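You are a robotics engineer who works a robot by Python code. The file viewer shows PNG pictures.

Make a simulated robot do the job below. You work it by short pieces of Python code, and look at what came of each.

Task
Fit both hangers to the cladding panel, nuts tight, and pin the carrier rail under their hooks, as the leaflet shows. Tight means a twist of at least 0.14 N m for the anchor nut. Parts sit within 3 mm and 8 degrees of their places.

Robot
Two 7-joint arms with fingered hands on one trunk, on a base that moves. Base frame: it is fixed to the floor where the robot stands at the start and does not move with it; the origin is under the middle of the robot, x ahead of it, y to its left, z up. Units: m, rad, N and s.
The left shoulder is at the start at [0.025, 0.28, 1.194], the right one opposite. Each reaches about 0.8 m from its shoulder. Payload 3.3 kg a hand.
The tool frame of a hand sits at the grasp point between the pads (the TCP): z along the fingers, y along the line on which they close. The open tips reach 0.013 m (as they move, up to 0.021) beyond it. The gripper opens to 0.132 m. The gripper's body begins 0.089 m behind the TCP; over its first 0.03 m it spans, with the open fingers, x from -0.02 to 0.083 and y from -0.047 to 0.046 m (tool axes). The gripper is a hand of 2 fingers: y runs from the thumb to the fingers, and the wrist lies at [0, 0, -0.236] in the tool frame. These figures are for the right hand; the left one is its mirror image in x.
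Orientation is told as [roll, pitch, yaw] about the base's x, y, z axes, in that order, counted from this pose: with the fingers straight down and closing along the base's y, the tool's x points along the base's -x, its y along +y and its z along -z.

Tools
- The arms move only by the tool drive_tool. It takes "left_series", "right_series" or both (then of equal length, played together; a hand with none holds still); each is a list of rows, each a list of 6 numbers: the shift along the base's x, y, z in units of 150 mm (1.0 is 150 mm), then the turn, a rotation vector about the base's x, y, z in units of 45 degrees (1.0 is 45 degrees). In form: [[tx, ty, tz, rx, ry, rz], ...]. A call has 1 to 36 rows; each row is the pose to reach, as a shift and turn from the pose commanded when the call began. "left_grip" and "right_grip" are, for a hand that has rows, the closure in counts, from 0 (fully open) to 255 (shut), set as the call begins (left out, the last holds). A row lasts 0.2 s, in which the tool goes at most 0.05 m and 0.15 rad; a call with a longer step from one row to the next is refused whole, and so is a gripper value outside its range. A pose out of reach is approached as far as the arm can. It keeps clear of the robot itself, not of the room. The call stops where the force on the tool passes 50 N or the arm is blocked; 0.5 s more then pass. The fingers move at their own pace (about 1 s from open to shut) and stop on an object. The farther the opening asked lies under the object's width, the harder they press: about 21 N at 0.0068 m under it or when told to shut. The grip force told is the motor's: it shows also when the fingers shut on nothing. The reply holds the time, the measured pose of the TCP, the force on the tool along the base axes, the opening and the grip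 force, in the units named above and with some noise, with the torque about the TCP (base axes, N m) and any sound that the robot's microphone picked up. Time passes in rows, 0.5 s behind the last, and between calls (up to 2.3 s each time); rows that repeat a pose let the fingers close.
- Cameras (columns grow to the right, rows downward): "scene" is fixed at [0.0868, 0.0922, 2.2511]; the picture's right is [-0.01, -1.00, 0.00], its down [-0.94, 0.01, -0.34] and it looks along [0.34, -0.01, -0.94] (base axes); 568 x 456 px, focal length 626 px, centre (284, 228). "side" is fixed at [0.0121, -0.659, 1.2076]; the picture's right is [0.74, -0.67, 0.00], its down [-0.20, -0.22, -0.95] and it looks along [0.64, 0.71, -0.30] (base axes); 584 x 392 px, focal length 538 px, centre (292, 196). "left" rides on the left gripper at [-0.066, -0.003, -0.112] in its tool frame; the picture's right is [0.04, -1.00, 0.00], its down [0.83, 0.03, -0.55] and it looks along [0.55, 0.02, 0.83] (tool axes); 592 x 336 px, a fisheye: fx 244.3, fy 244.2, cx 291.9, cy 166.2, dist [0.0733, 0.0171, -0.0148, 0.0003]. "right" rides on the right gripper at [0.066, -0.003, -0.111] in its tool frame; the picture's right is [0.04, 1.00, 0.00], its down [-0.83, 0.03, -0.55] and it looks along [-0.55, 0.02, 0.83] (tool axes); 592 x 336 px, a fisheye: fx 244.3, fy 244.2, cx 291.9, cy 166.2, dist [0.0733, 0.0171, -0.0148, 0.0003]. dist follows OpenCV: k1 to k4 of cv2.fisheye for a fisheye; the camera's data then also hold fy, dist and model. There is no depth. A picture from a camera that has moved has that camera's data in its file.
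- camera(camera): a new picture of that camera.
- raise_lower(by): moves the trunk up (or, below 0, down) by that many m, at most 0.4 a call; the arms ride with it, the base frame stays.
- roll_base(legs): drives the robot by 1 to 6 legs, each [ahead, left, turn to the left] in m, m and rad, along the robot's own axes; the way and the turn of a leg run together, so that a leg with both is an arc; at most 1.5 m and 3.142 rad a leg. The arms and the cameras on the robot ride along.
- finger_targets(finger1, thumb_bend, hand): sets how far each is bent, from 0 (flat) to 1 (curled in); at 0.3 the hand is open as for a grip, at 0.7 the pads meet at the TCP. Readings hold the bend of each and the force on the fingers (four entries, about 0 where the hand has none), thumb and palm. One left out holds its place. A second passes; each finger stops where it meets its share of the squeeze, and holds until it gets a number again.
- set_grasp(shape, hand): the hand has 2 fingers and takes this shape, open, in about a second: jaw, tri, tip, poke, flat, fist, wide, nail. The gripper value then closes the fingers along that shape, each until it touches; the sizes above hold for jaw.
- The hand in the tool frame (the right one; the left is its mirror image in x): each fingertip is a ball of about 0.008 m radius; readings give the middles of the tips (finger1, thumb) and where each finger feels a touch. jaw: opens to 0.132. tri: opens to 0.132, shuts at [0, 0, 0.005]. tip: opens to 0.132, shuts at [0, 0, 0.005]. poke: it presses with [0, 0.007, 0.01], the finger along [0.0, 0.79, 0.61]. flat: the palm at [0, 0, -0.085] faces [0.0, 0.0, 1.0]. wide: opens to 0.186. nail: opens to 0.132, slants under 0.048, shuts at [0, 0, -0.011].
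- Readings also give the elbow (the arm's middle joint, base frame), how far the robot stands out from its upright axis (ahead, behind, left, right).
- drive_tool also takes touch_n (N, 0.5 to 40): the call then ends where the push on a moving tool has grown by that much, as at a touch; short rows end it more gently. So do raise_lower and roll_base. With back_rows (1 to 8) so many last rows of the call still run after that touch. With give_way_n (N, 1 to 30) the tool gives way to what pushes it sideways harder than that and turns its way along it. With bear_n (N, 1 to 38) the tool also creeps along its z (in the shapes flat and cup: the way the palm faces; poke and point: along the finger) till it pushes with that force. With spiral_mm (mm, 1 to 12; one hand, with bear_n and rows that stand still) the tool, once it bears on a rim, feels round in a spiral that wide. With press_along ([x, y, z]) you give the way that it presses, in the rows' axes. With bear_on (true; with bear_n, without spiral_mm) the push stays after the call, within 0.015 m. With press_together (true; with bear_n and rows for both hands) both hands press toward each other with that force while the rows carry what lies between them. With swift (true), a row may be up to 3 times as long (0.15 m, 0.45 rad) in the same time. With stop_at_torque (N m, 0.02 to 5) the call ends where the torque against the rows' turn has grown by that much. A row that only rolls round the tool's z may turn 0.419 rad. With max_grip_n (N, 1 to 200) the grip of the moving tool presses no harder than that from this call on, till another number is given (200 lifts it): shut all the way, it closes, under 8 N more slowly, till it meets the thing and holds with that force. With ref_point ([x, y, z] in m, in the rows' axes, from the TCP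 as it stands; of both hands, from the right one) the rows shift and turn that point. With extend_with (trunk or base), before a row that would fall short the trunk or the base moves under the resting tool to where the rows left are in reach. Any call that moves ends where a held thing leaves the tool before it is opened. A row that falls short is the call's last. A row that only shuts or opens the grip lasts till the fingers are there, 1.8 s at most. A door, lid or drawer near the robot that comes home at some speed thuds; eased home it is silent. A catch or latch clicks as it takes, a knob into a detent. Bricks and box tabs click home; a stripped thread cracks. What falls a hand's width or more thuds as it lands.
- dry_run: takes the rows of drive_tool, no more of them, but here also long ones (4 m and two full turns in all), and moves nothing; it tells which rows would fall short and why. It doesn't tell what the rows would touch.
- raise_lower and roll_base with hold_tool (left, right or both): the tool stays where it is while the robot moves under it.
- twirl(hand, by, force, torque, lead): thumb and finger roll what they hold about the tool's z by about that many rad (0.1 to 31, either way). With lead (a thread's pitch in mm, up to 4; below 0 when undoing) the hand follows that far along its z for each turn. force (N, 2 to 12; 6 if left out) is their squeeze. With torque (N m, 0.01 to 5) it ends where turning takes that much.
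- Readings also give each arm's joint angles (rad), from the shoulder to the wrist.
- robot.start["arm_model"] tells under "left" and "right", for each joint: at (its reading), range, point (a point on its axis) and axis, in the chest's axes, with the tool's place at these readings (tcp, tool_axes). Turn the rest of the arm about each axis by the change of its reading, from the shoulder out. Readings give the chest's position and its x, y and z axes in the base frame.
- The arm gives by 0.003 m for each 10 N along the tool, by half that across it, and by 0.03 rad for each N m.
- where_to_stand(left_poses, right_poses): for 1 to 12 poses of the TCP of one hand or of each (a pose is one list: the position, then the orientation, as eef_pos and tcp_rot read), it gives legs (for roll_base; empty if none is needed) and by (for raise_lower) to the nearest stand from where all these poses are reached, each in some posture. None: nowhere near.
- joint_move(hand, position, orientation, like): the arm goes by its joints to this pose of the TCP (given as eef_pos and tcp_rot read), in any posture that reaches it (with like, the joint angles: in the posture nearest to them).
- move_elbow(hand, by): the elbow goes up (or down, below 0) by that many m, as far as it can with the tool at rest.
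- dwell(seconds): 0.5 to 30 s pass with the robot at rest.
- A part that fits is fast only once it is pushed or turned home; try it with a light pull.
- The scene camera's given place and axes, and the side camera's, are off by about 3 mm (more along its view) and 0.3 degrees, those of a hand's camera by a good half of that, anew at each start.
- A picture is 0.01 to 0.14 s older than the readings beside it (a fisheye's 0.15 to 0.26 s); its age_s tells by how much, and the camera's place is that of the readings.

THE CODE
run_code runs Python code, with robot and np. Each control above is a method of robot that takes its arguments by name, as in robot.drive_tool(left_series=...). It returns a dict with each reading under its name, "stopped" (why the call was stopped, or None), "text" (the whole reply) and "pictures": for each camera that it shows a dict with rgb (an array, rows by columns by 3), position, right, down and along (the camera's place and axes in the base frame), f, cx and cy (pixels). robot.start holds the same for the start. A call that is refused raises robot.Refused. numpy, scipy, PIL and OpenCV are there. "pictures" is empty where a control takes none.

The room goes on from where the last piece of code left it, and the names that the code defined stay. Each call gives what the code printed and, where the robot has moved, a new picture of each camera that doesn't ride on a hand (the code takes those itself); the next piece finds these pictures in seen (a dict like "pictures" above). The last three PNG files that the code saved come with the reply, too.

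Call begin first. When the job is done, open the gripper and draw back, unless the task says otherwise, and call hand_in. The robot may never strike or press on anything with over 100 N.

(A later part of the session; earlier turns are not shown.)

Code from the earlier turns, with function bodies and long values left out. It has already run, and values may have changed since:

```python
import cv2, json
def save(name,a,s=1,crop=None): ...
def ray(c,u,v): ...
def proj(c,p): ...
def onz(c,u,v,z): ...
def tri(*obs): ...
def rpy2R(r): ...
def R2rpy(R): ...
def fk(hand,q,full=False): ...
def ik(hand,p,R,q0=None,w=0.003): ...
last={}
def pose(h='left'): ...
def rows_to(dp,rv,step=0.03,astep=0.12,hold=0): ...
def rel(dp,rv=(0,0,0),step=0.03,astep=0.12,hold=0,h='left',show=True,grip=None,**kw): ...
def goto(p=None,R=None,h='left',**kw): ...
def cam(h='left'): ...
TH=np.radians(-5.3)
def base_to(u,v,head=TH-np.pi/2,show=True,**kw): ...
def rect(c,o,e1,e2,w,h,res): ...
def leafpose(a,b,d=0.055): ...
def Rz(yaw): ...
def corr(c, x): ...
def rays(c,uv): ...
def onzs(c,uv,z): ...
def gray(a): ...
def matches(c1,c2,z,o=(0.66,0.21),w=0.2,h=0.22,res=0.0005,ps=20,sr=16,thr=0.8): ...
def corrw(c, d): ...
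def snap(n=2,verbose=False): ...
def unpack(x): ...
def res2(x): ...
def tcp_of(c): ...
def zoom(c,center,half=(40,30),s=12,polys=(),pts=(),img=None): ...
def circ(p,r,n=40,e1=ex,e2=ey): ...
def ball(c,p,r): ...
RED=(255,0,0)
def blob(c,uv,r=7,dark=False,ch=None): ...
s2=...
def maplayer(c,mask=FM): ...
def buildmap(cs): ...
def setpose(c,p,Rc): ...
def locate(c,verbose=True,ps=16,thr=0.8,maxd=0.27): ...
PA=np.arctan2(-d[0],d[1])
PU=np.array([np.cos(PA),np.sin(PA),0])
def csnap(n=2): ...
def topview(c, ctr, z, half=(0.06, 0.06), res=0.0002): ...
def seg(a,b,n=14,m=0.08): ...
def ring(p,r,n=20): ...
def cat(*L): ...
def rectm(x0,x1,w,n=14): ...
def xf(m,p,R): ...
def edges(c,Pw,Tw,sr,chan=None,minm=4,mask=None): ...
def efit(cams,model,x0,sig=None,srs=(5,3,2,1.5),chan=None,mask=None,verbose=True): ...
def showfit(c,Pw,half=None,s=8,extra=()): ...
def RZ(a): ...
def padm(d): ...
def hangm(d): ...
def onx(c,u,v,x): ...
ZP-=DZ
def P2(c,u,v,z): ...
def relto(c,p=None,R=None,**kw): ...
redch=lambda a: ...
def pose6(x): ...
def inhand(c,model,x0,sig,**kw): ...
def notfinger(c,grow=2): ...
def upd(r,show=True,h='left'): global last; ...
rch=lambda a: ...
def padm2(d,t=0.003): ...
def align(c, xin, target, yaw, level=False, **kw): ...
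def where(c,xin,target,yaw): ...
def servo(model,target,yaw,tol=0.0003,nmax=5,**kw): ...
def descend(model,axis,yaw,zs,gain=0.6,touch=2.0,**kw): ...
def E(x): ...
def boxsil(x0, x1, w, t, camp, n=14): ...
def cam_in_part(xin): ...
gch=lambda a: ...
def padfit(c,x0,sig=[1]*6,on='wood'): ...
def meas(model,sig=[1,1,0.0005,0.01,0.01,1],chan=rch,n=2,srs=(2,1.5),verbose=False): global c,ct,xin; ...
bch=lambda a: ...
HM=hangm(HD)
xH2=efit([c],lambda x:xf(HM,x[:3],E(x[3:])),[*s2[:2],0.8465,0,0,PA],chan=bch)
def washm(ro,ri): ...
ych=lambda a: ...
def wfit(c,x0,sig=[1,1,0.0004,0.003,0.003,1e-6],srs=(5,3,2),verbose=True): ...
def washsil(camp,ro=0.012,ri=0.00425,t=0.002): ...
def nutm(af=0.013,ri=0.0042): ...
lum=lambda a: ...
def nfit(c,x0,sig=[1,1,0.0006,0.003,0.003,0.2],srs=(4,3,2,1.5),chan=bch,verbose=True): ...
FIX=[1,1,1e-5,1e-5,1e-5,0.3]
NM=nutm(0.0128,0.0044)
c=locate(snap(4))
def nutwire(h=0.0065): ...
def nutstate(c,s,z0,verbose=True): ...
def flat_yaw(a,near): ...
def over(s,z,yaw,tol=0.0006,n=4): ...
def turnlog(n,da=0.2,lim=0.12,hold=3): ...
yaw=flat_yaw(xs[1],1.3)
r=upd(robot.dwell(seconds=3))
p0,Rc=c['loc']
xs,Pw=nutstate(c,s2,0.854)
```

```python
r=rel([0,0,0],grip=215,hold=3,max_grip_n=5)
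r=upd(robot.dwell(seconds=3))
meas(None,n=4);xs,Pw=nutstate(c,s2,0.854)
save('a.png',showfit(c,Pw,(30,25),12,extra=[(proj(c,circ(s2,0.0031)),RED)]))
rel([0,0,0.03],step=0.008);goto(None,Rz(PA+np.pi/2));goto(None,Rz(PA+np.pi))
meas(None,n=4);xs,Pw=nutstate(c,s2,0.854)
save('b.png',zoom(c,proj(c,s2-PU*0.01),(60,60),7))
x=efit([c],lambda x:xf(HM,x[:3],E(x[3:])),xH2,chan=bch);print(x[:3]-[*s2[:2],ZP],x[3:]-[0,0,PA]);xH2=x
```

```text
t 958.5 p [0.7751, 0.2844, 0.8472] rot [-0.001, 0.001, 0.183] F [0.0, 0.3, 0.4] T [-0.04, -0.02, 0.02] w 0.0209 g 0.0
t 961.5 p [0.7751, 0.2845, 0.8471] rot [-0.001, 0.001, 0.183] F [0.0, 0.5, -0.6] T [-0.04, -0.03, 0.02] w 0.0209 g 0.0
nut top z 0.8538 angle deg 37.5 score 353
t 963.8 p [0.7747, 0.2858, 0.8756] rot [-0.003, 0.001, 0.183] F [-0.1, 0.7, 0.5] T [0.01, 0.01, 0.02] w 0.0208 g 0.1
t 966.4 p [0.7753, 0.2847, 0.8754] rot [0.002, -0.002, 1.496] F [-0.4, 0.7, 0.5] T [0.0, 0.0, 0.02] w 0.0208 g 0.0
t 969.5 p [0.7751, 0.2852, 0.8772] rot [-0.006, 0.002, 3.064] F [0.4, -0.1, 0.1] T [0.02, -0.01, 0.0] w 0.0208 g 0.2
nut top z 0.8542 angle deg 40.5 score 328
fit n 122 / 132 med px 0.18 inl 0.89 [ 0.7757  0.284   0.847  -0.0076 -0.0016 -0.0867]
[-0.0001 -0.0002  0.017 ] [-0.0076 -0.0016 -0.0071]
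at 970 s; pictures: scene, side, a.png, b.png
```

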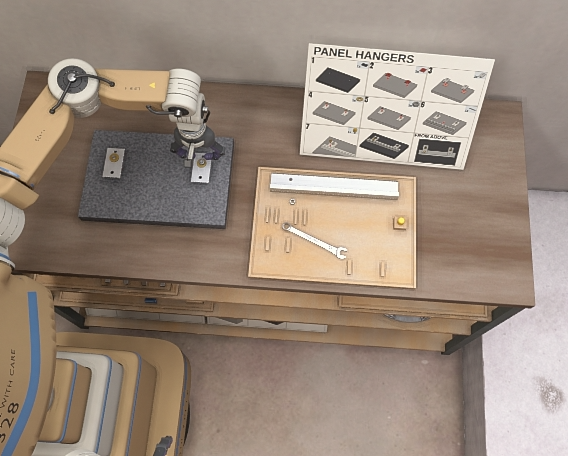

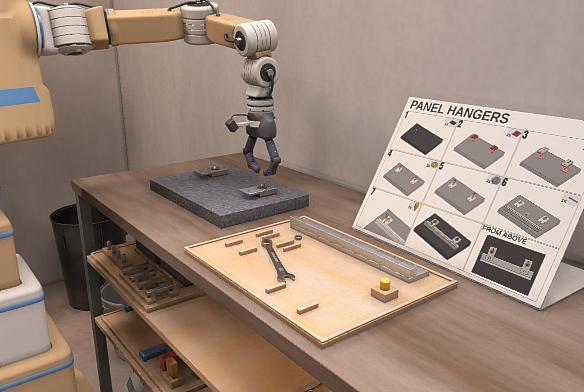

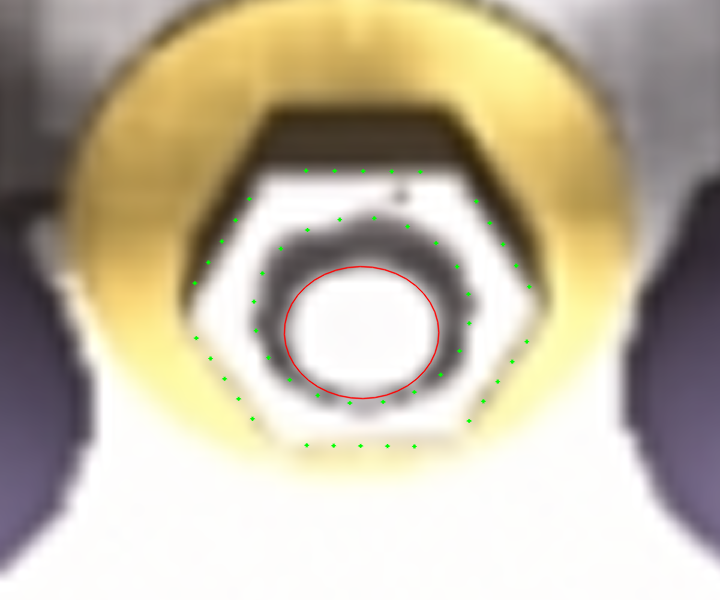

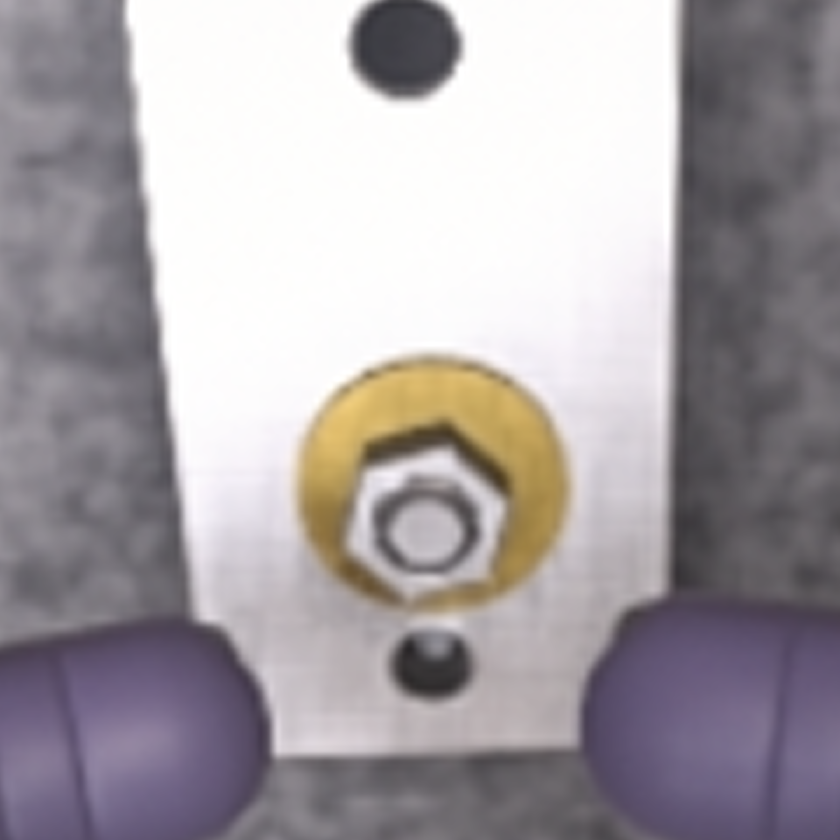

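```python
goto([0.73,0.27,0.885],Rz(PA+np.pi/2),step=0.015)
base_to(0.155,0.50)
r=rel([0,0,0],grip=210,hold=3,show=False)
goto([0.679,0.062,0.85],Rz(TH))
c=csnap(3);save('b.png',zoom(c,(290,140),(100,60),6));print(last['left_joint angles'],last['left_fingertips'])
save('c.png',topview(c,(0.678,0.062),0.8160,(0.035,0.05),0.0001))
```

```text
t 973.6 p [0.7309, 0.2695, 0.8836] rot [0.003, -0.002, 1.492] F [1.0, -0.2, 0.2] T [0.0, 0.0, -0.01] w 0.0208 g 0.0
t 975.9 p [0.7081, 0.0804, 0.8828] rot [0.003, -0.004, 1.49] F [0.4, -0.5, -0.1] T [0.0, 0.0, -0.01] w 0.0208 g 0.1
base u,v,head 0.1523999406226882 0.5007179925848492 -1.657
t 980.3 p [0.6792, 0.0628, 0.8497] rot [-0.002, 0.001, -0.091] F [-1.4, 0.7, 0.5] T [-0.03, -0.04, 0.01] w 0.0219 g 0.1
[1.834, 1.086, -2.168, 1.428, -1.201, 0.161, -1.236] [[0.0004, 0.0185, -0.0108], [0.0005, -0.02, -0.0113]]
at 981 s; pictures: scene, side, b.png, c.png
```

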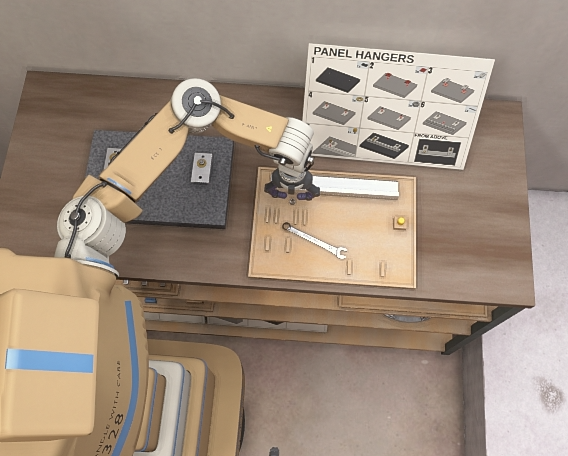

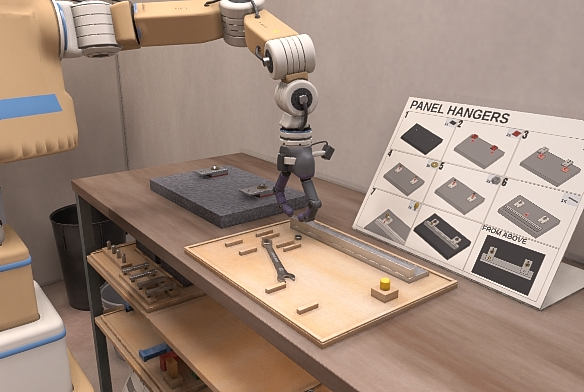

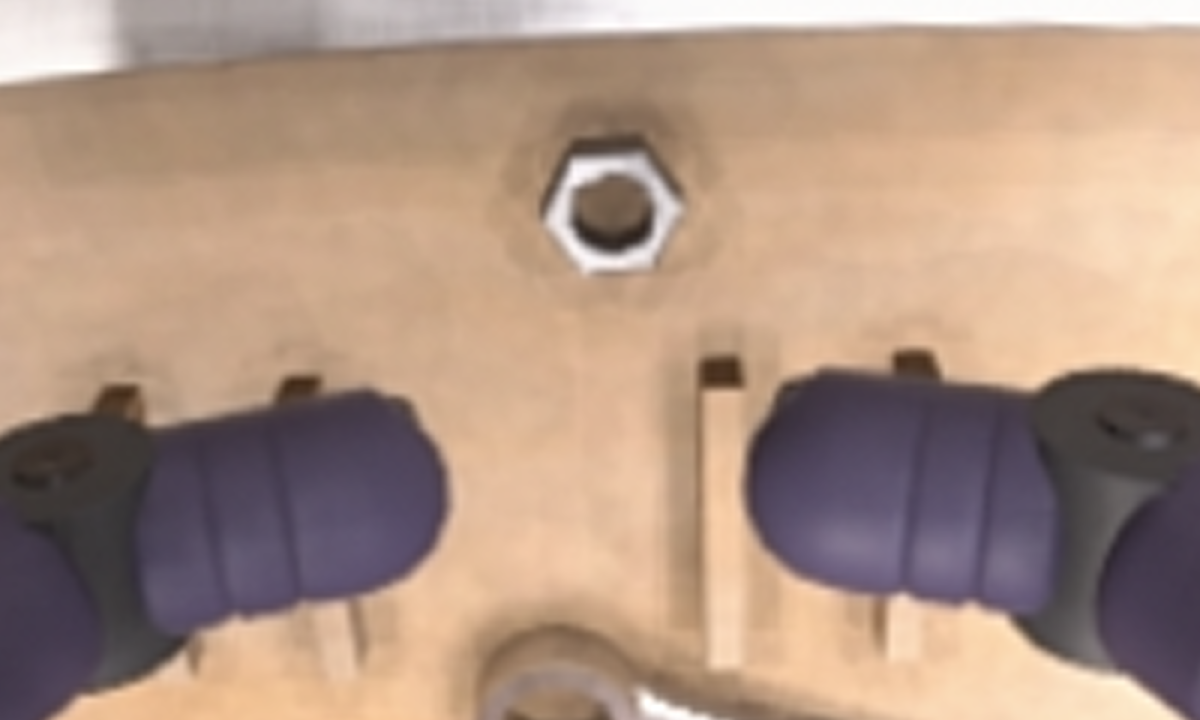

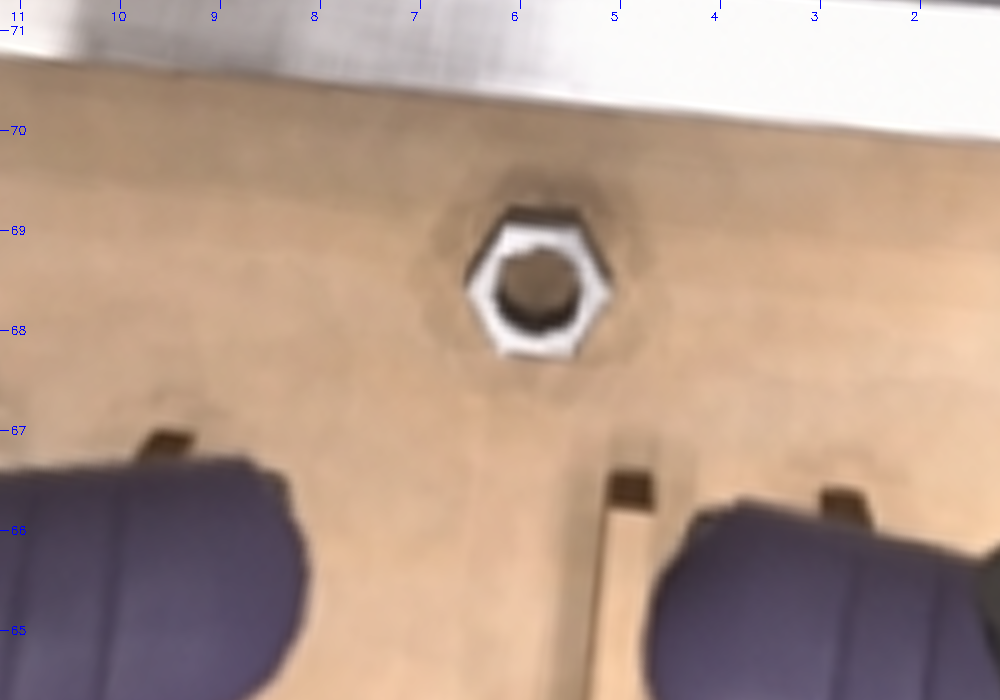

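```python
relto(c,[0.684,0.0585,0.8175],Rz(np.radians(-11)),step=0.006)
c=csnap();p0,Rc=tcp_of(c)
A0=-np.radians(-3+30+11)
xin,ct=nfit(c,[0,0,p0[2]-0.816,0,0,A0],sig=FIX,srs=(6,4,3,2))
rel(Rc@[xin[0]*0.8,(xin[1]+0.0008)*0.8,0.003],show=False)
for k in range(3):
    r=rel([0,0,-0.012],step=0.0012,touch_n=2.5)
    c=csnap();xin,ct=nfit(c,[0,0,-0.0092,0,0,A0],sig=FIX,srs=(5,4,3,2,1.5))
    if abs(xin[0])<0.0008 and abs(xin[1]+0.0008)<0.0015: break
    rel(Rc@[xin[0]*0.8,(xin[1]+0.0008)*0.8,-0.003],show=False)
r=rel([0,0,0],hold=6,bear_n=3)
c=csnap();xin,ct=nfit(c,xin,sig=FIX);save('a.png',showfit(ct,xf(NM,*pose6(xin))[0],(90,45),6))
r=rel([0,0,0],hold=8,grip=255,max_grip_n=5,bear_n=3);print(r['left_fingertips'],r['left_finger forces'])
c=csnap();save('b.png',zoom(c,(290,155),(50,30),10))
```

```text
t 982.8 p [0.6829, 0.0606, 0.818] rot [0.002, 0.001, -0.19] F [-0.8, -0.4, 0.7] T [-0.01, 0.01, -0.01] w 0.0219 g 0.0
fit n 50 / 50 med px 0.23 inl 0.96 [ 0.0004 -0.001   0.002   0.     -0.     -0.6862]
t 987.0 p [0.6828, 0.0592, 0.8053] rot [0.0, 0.001, -0.19] F [0.6, 0.7, 0.1] T [0.0, 0.0, 0.0] w 0.0238 g 0.1
    ["stopped in row 11 (left hand): the force on the tool changed by as much as was asked; the commanded pose now lies on the row's line, as far along as the tool got"]
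fit n 50 / 50 med px 0.21 inl 0.9 [ 0.0001  0.0008 -0.0092  0.     -0.     -0.7009]
t 990.1 p [0.6838, 0.0605, 0.8059] rot [0.001, 0.0, -0.189] F [0.5, -0.3, 3.5] T [0.03, 0.01, -0.02] w 0.0234 g 0.0
    ["stopped in row 5 (left hand): the force on the tool changed by as much as was asked; the commanded pose now lies on the row's line, as far along as the tool got"]
fit n 50 / 50 med px 0.25 inl 0.98 [ 0.0005 -0.0013 -0.0092  0.     -0.     -0.6442]
t 992.7 p [0.6837, 0.0602, 0.8058] rot [0.001, 0.0, -0.189] F [-0.1, 1.3, 1.1] T [-0.04, 0.0, 0.0] w 0.023 g 0.0
fit n 50 / 50 med px 0.24 inl 0.98 [ 0.0003 -0.0004 -0.0092  0.     -0.     -0.6438]
t 996.8 p [0.6824, 0.0613, 0.8043] rot [0.001, 0.0, -0.189] F [-0.2, 0.2, 5.2] T [0.02, 0.02, 0.01] w 0.0116 g 4.9
[[0.0001, 0.0119, -0.0126], [0.0002, -0.0144, -0.0127]] [5.8, 0.0, 0.0, 0.1, 4.4, 0.0]
at 998 s; pictures: scene, side, a.png, b.png
```

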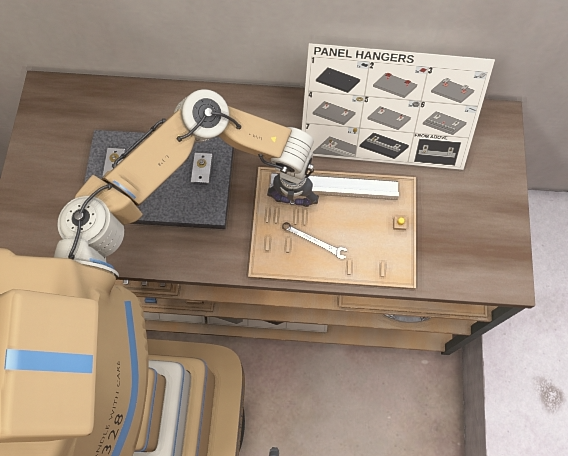

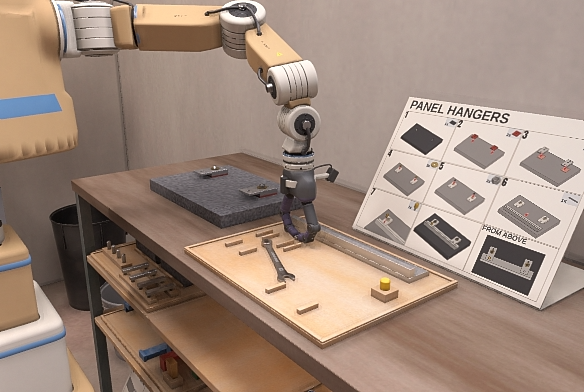

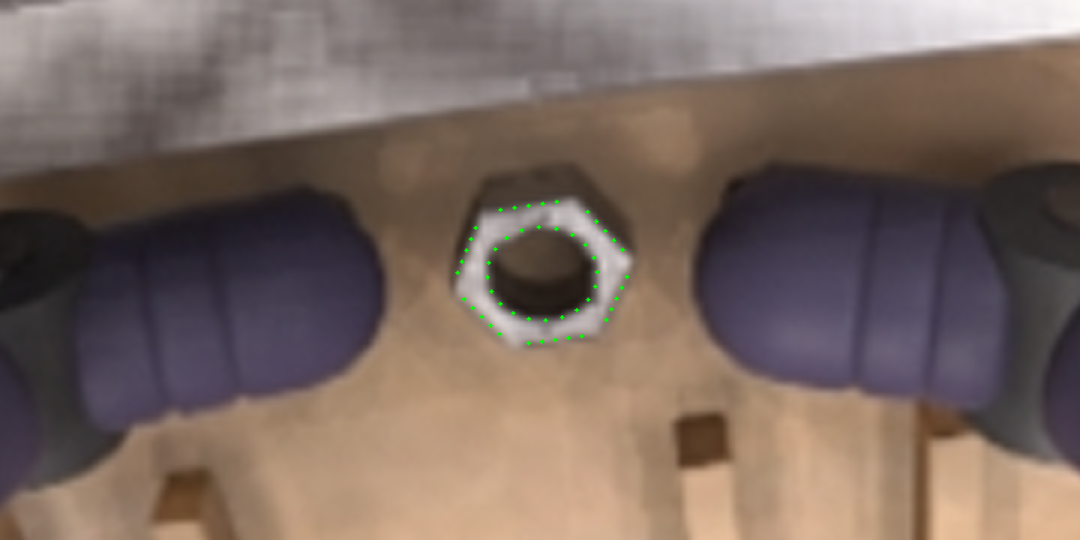

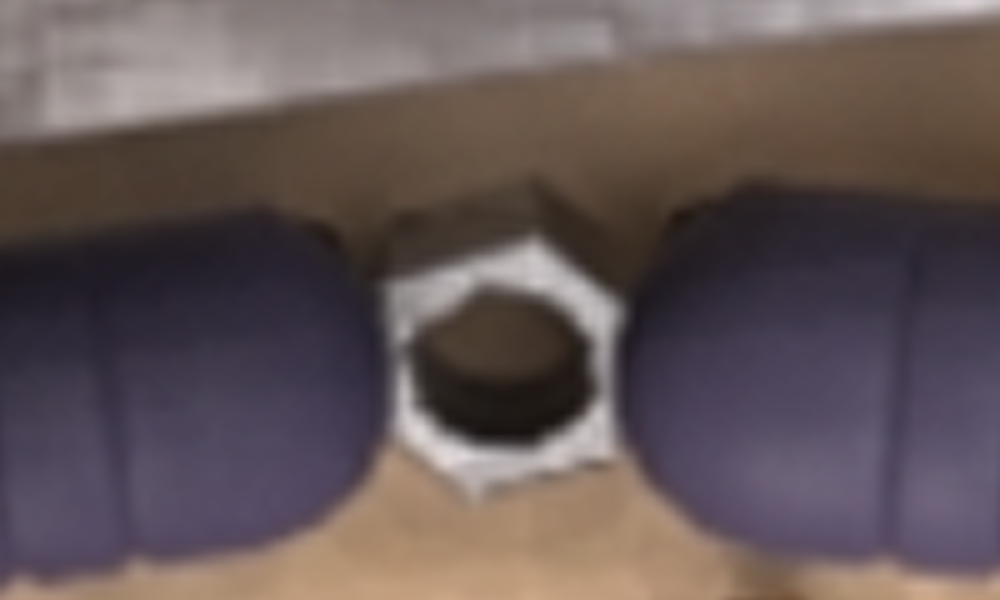

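```python
import inspect
print(pose())
c=snap('left') if 'name' in str(inspect.signature(snap)) else None
```

```text
(array([0.6823, 0.0613, 0.8043]), array([[-0.9822,  0.1879,  0.0002],
       [ 0.1879,  0.9822,  0.001 ],
       [ 0.    ,  0.001 , -1.    ]]))
at 998 s; pictures: none, as the robot has not moved
```

```python
r=rel([0,0,0.008],step=0.002,hold=1)
r=rel([0,0,0.012],step=0.003,hold=1)
c=csnap(2)
save('a.png',c['rgb'],2)
print(xin)
```

```text
t 999.1 p [0.6836, 0.0608, 0.8109] rot [0.001, 0.0, -0.189] F [0.7, -0.2, -0.3] T [-0.02, 0.01, -0.01] w 0.0068 g 5.2
t 1000.2 p [0.6835, 0.0613, 0.8226] rot [0.001, 0.0, -0.189] F [0.1, 1.0, 0.3] T [0.0, 0.0, 0.04] w 0.0068 g 4.9
[ 0.0003 -0.0004 -0.0092  0.     -0.     -0.6438]
at 1001 s; pictures: scene, side, a.png
```

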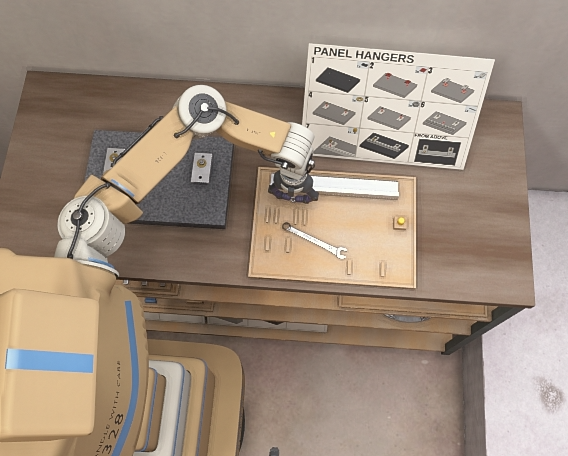

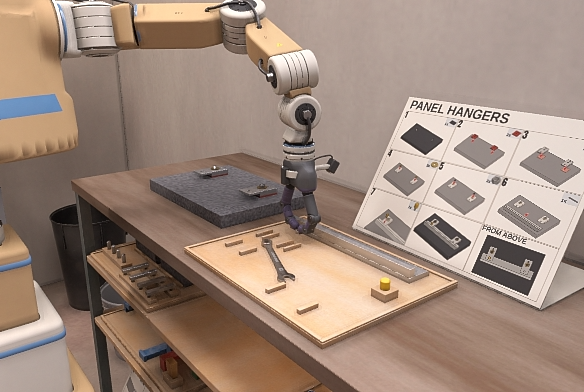

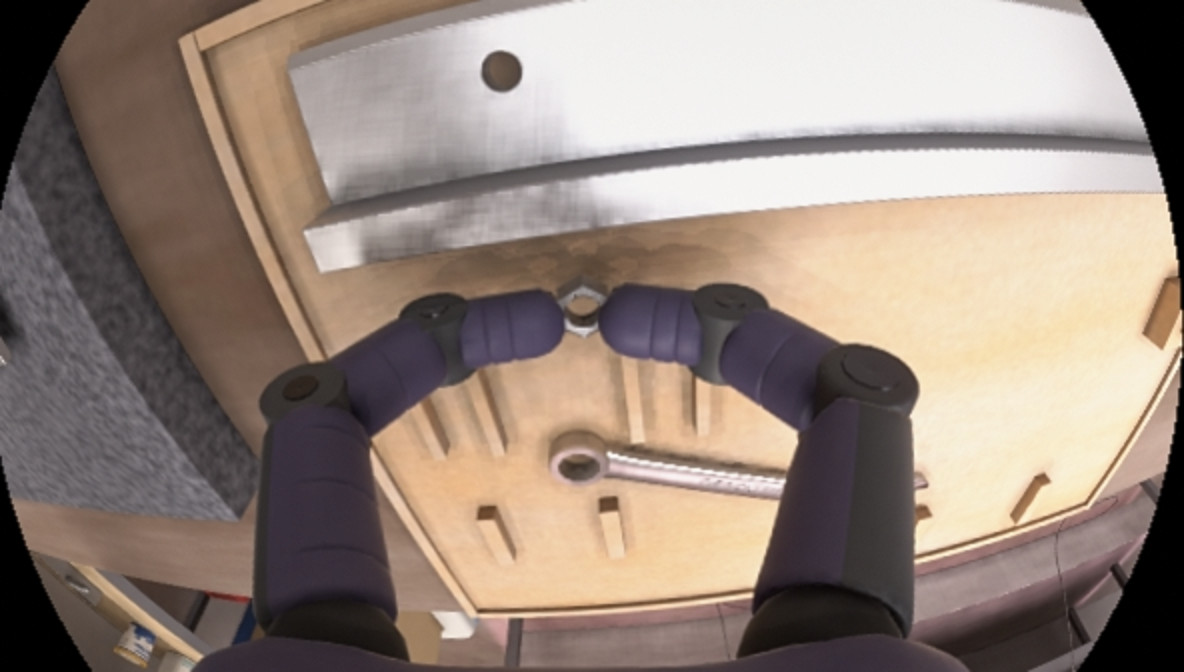

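```python
print(FIX)
x0=np.array([0.0003,-0.0004,-0.0062,0,0,0.0])
best=None
for a in [-0.4,-0.2,0,0.2,0.4]:
    x0[5]=a
    x,ct=nfit(c,x0.copy(),verbose=False);print(x)
```

```text
[1, 1, 1e-05, 1e-05, 1e-05, 0.3]
[ 0.0007 -0.0018 -0.0053 -0.0001 -0.0003 -0.0281]
[ 0.0008 -0.0018 -0.0053 -0.     -0.0004 -0.037 ]
[ 0.0011 -0.0018 -0.0046 -0.0001 -0.0002 -0.0326]
[ 0.0012 -0.0018 -0.0045 -0.0002 -0.0002 -0.0281]
[ 0.0008 -0.0018 -0.0052 -0.     -0.0004 -0.0271]
at 1001 s; pictures: none, as the robot has not moved
```

```python
xin=np.array([0.0008,-0.0018,-0.0053,0,0,-0.03])
pp,Rp=pose6(xin)
Pw=nutm(0.013,0.0044)[0]@Rp.T+pp
save('a.png',showfit(ct,Pw,half=(50,35),s=8),1)
print(last['left_width'],last.get('left_tips'),[k for k in last.keys() if k.startswith('left')])
```

```text
0.0068 None ['left_eef_pos', 'left_tcp_rot', 'left_wrist_force', 'left_mean force', 'left_ft_torque', 'left_width', 'left_grasp_force', 'left_shape', 'left_bend', 'left_finger forces', 'left_fingertips', 'left_touch', 'left_joint angles', 'left_elbow']
at 1001 s; pictures: a.png
```

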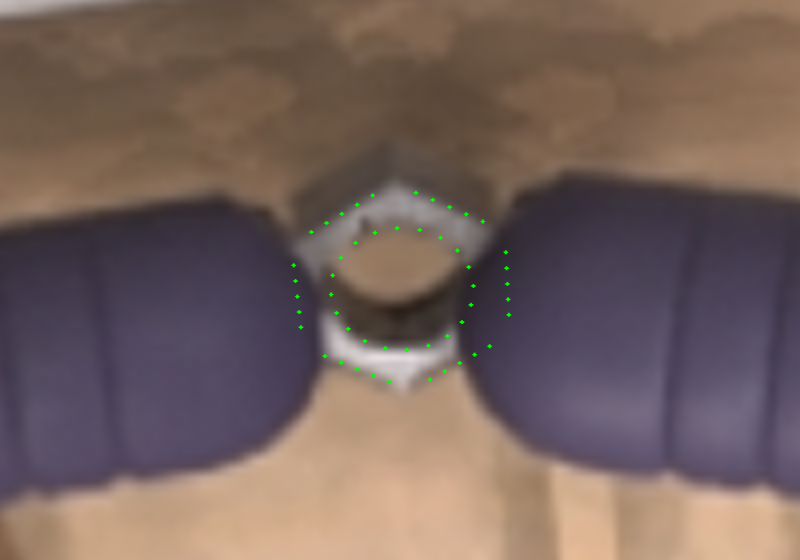

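```python
r=rel([0,0,0.008],step=0.003,hold=1)
r=goto([0.566,0.0745,0.830],Rz(TH),step=0.005,astep=0.01,hold=1)
c=csnap(2)
xin,ct=nfit(c,xin,verbose=False);print(xin)
save('a.png',c['rgb'],2)
```

```text
t 1002.2 p [0.6841, 0.0593, 0.8313] rot [0.001, 0.0, -0.189] F [0.5, 0.2, 0.2] T [0.0, -0.02, 0.0] w 0.0064 g 4.9
t 1007.5 p [0.5644, 0.0732, 0.8312] rot [0.0, 0.001, -0.101] F [-0.1, 0.8, -0.2] T [0.0, 0.0, 0.02] w 0.0063 g 4.8
[ 0.0008 -0.0016 -0.0052  0.0001 -0.0002  0.0091]
at 1009 s; pictures: scene, side, a.png
```

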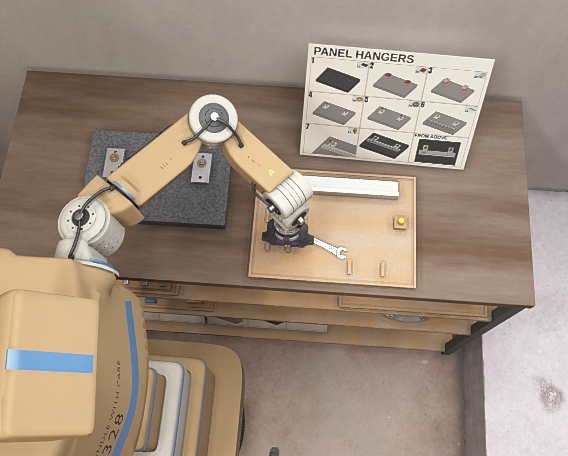

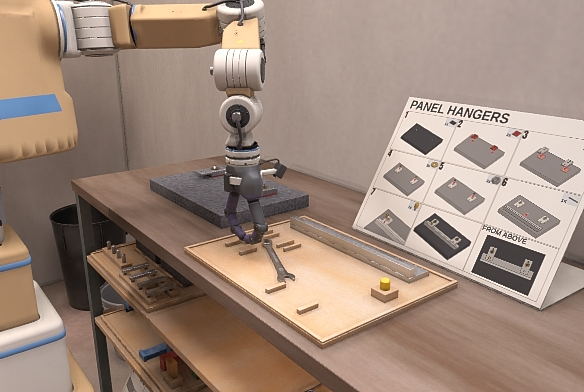

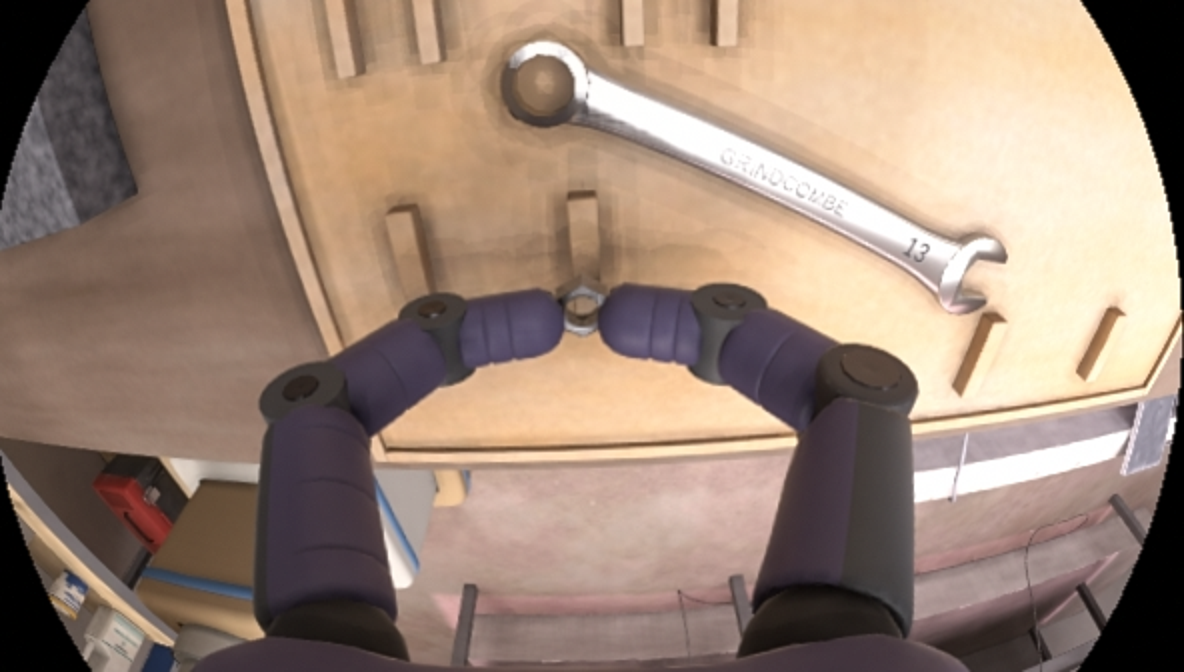

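```python
p0,Rc=tcp_of(c);print(p0,R2rpy(Rc))
pp,Rp=pose6(xin);pn=p0+Rc@pp;print('nut top',pn)
for uv in [(569,197),(597,197),(570,260),(599,260)]:
    print(uv,P2(c,uv[0],uv[1],0.8177))
o=zoom(c,(292,130),(40,50),8)
save('a.png',o,1)
```

```text
[0.5641 0.0754 0.8307] [-0.0009 -0.0009 -0.1019]
nut top [0.5632 0.0738 0.8358]
(569, 197) [0.587  0.0741 0.8177]
(597, 197) [0.5859 0.067  0.8177]
(570, 260) [0.5692 0.0767 0.8177]
(599, 260) [0.5681 0.0688 0.8177]
at 1009 s; pictures: a.png
```

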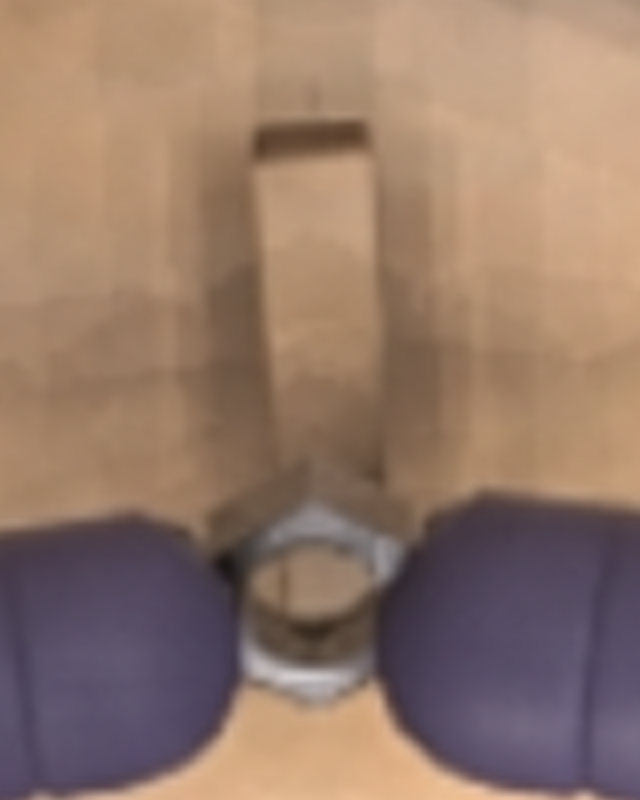

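```python
r=rel([0.003,-0.0007,-0.009],step=0.003,hold=1)
c=csnap(2)
xin,ct=nfit(c,xin,verbose=False);print(xin)
p0,Rc=tcp_of(c);pp,Rp=pose6(xin);pn=p0+Rc@pp;print('nut top',pn)
def ribpoly(y566):
    d=np.array([np.cos(-0.11),np.sin(-0.11),0]);n=np.array([-d[1],d[0],0]);o=np.array([0.566,y566,0.8177])
    return np.array([o+d*0.0207+n*0.004,o+d*0.0207-n*0.004,o-d*0.018-n*0.004,o-d*0.018+n*0.004])
o=zoom(c,(292,130),(40,50),8)
u0,v0=292-40,130-50
q=(proj(c,ribpoly(0.0731))-[u0,v0]+0.5)*8-0.5
cv2.polylines(o,[np.round(q).astype(np.int32)],True,(0,255,0),1)
save('a.png',o,1)
```

```text
t 1009.8 p [0.5681, 0.075, 0.8208] rot [0.001, 0.001, -0.101] F [-0.6, 0.0, 1.2] T [0.0, 0.0, -0.01] w 0.0063 g 5.1
[ 0.002  -0.0012 -0.0027 -0.0001 -0.0003  0.047 ]
nut top [0.5671 0.0731 0.8256]
at 1011 s; pictures: scene, side, a.png
```

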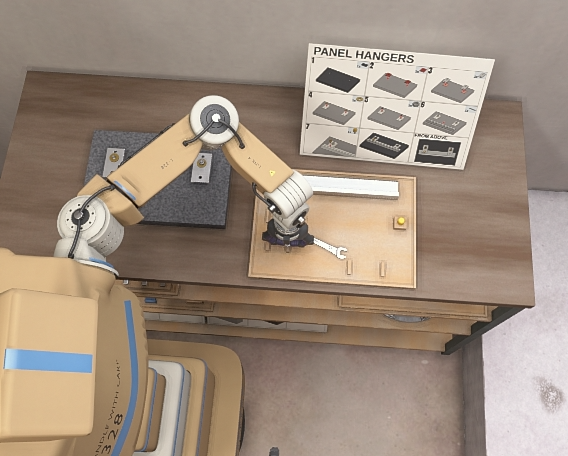

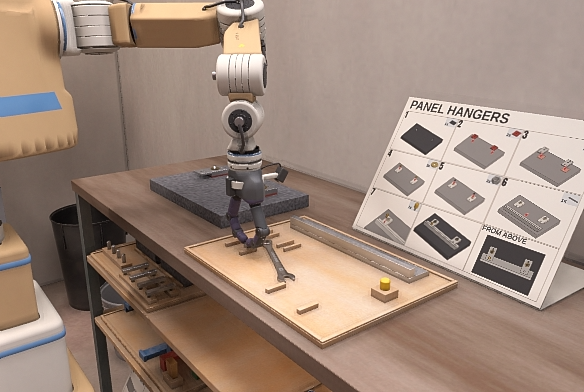

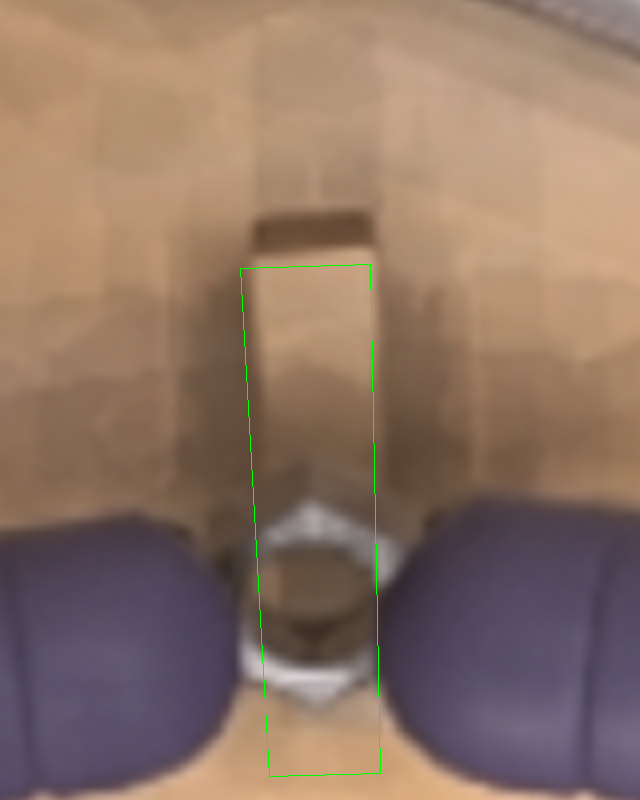

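```python
r=rel([0,-0.0006,0],hold=1)
r=rel([0,0,-0.005],step=0.001,touch_n=1.5)
c=csnap(2)
o=zoom(c,(292,130),(40,50),8)
save('a.png',o,1)
print(tcp_of(c)[0],last['left_wrist_force'],last['left_width'])
```

```text
t 1011.4 p [0.5678, 0.0745, 0.8206] rot [0.001, 0.001, -0.101] F [-0.4, 0.6, 0.6] T [-0.01, 0.01, -0.01] w 0.0064 g 4.8
t 1013.0 p [0.5683, 0.0744, 0.8183] rot [0.001, 0.001, -0.101] F [-1.4, -0.7, -0.7] T [-0.03, 0.0, 0.0] w 0.0068 g 4.8
    ["stopped in row 5 (left hand): the force on the tool changed by as much as was asked; the commanded pose now lies on the row's line, as far along as the tool got"]
[0.5681 0.074  0.8189] [-0.4, -0.8, 0.5] 0.0069
at 1014 s; pictures: scene, side, a.png
```

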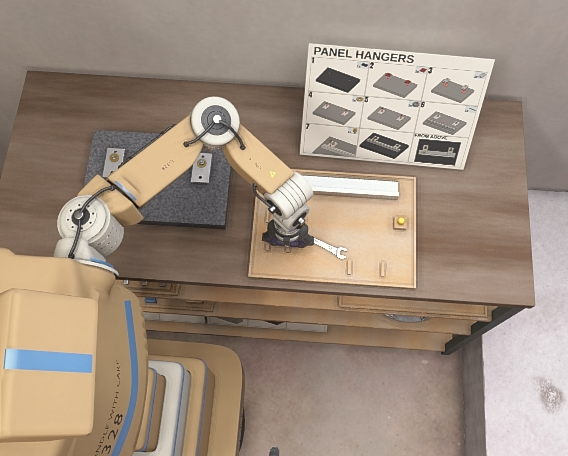

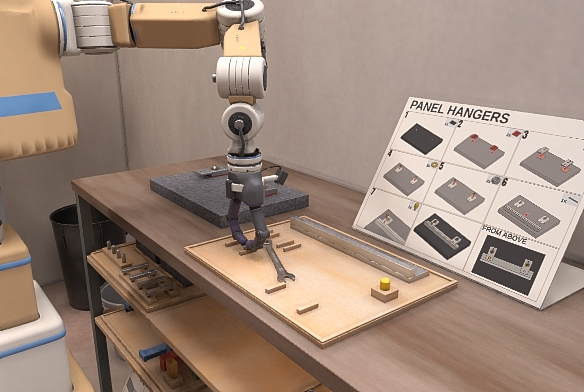

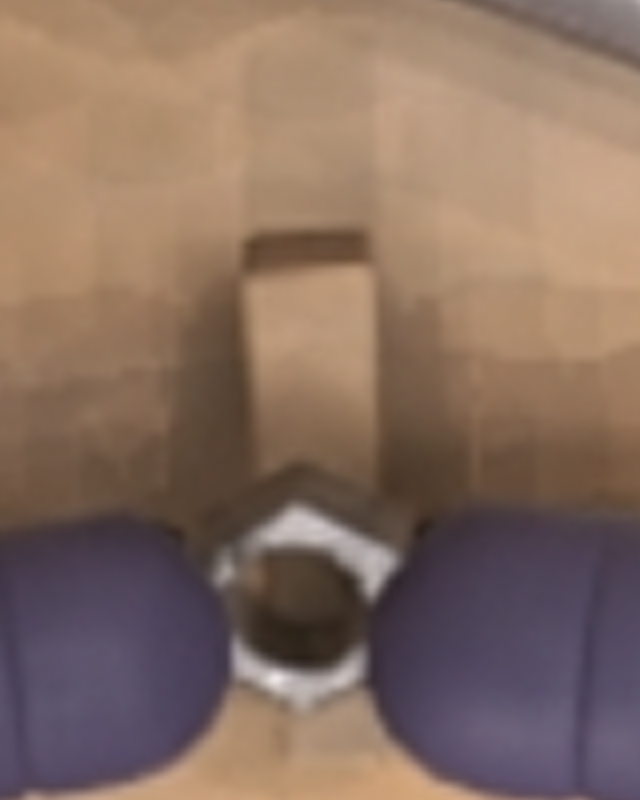

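```python
r=rel([0,0,0],hold=4,grip=215)
c=csnap(2)
p0,Rc=tcp_of(c)
x0=np.array([0.0008,-0.002,p0[2]-0.8242,0,0,0.0])
xin,ct=nfit(c,x0,sig=FIX,verbose=False);print(xin)
pp,Rp=pose6(xin)
Pw=nutm(0.013,0.0044)[0]@Rp.T+pp
save('a.png',showfit(ct,Pw,half=(50,35),s=8),1)
print(p0,last['left_fingertips'])
```

```text
t 1015.8 p [0.5683, 0.0744, 0.8184] rot [0.0, 0.001, -0.101] F [-0.1, -0.4, 0.3] T [0.0, -0.01, -0.05] w 0.0194 g 0.0
[ 0.0005 -0.0013 -0.0053 -0.     -0.      0.0597]
[0.5681 0.074  0.8189] [[0.0003, 0.0189, -0.0104], [-0.0001, -0.0191, -0.0123]]
at 1017 s; pictures: scene, side, a.png
```

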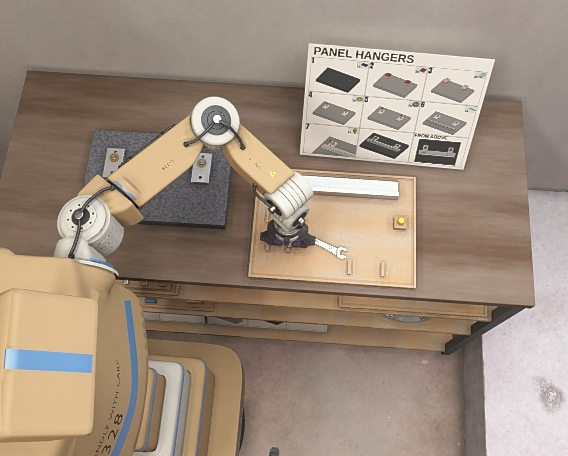

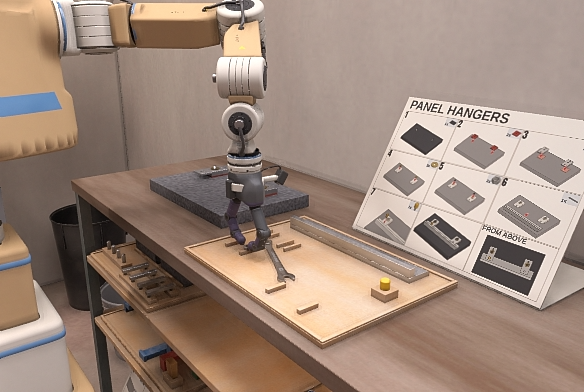

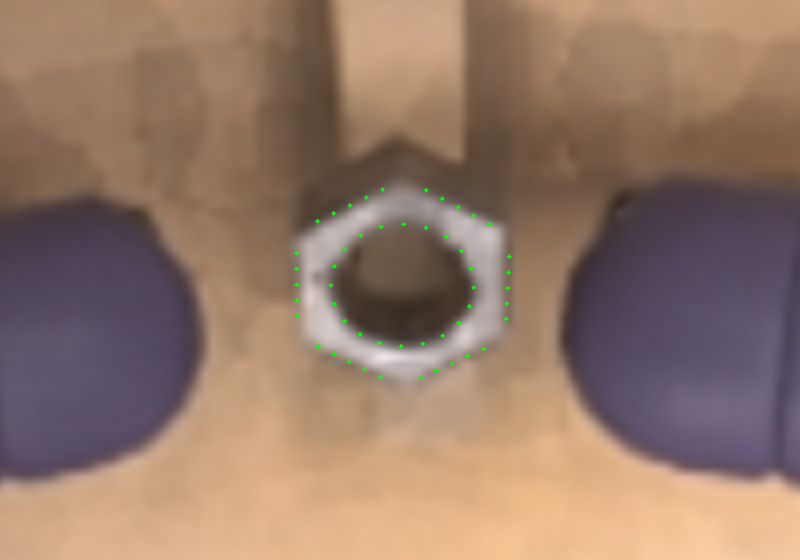

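```python
r=rel([0.0001,-0.0009,-0.0075],[0,0,-0.045],step=0.002,hold=1)
c=csnap(2)
p0,Rc=tcp_of(c)
x0=np.array([0.0005,-0.0004,p0[2]-0.8242,0,0,0.0])
xin,ct=nfit(c,x0,sig=FIX,verbose=False);print(xin)
pp,Rp=pose6(xin)
Pw=nutm(0.013,0.0044)[0]@Rp.T+pp
save('a.png',showfit(ct,Pw,half=(50,35),s=8),1)
print(p0,last['left_fingertips'])
```

```text
t 1018.0 p [0.569, 0.0753, 0.8091] rot [0.004, 0.002, -0.135] F [-0.1, 0.6, -0.5] T [0.01, 0.02, -0.03] w 0.0194 g 0.0
[ 0.0002 -0.0012 -0.0147 -0.     -0.     -0.0744]
[0.5686 0.075  0.8095] [[0.0003, 0.0189, -0.0104], [-0.0001, -0.0191, -0.0123]]
at 1020 s; pictures: scene, side, a.png
```

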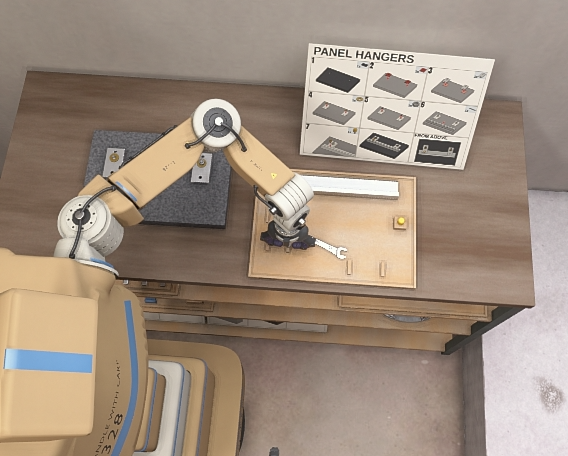

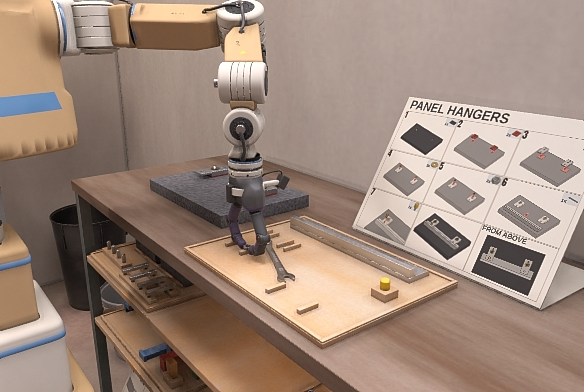

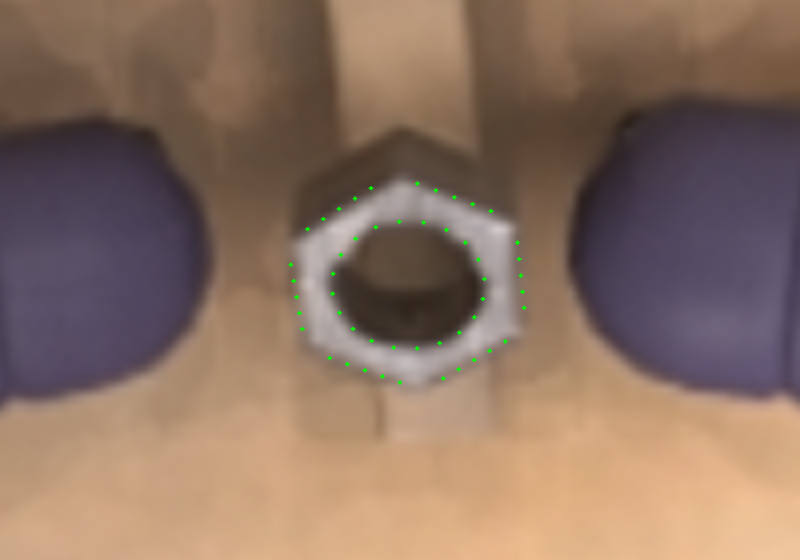

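```python
r=rel([0.0002,-0.0007,0.002],[0,0,0.03],step=0.002,hold=1)
c=csnap(2)
p0,Rc=tcp_of(c)
x0=np.array([0.0005,-0.0004,p0[2]-0.8242,0,0,0.0])
xin,ct=nfit(c,x0,sig=FIX,verbose=False);print(xin)
pp,Rp=pose6(xin)
Pw=nutm(0.013,0.0044)[0]@Rp.T+pp
save('a.png',showfit(ct,Pw,half=(50,35),s=8),1)
print(p0,last['left_fingertips'])
```

```text
t 1020.4 p [0.5685, 0.0736, 0.8136] rot [0.002, -0.001, -0.114] F [-0.3, -0.2, -0.9] T [0.04, 0.01, 0.02] w 0.0194 g 0.0
[-0.0001 -0.0007 -0.0118 -0.     -0.      0.0586]
[0.5678 0.0742 0.8124] [[0.0003, 0.0189, -0.0104], [-0.0001, -0.0191, -0.0123]]
at 1021 s; pictures: scene, side, a.png
```

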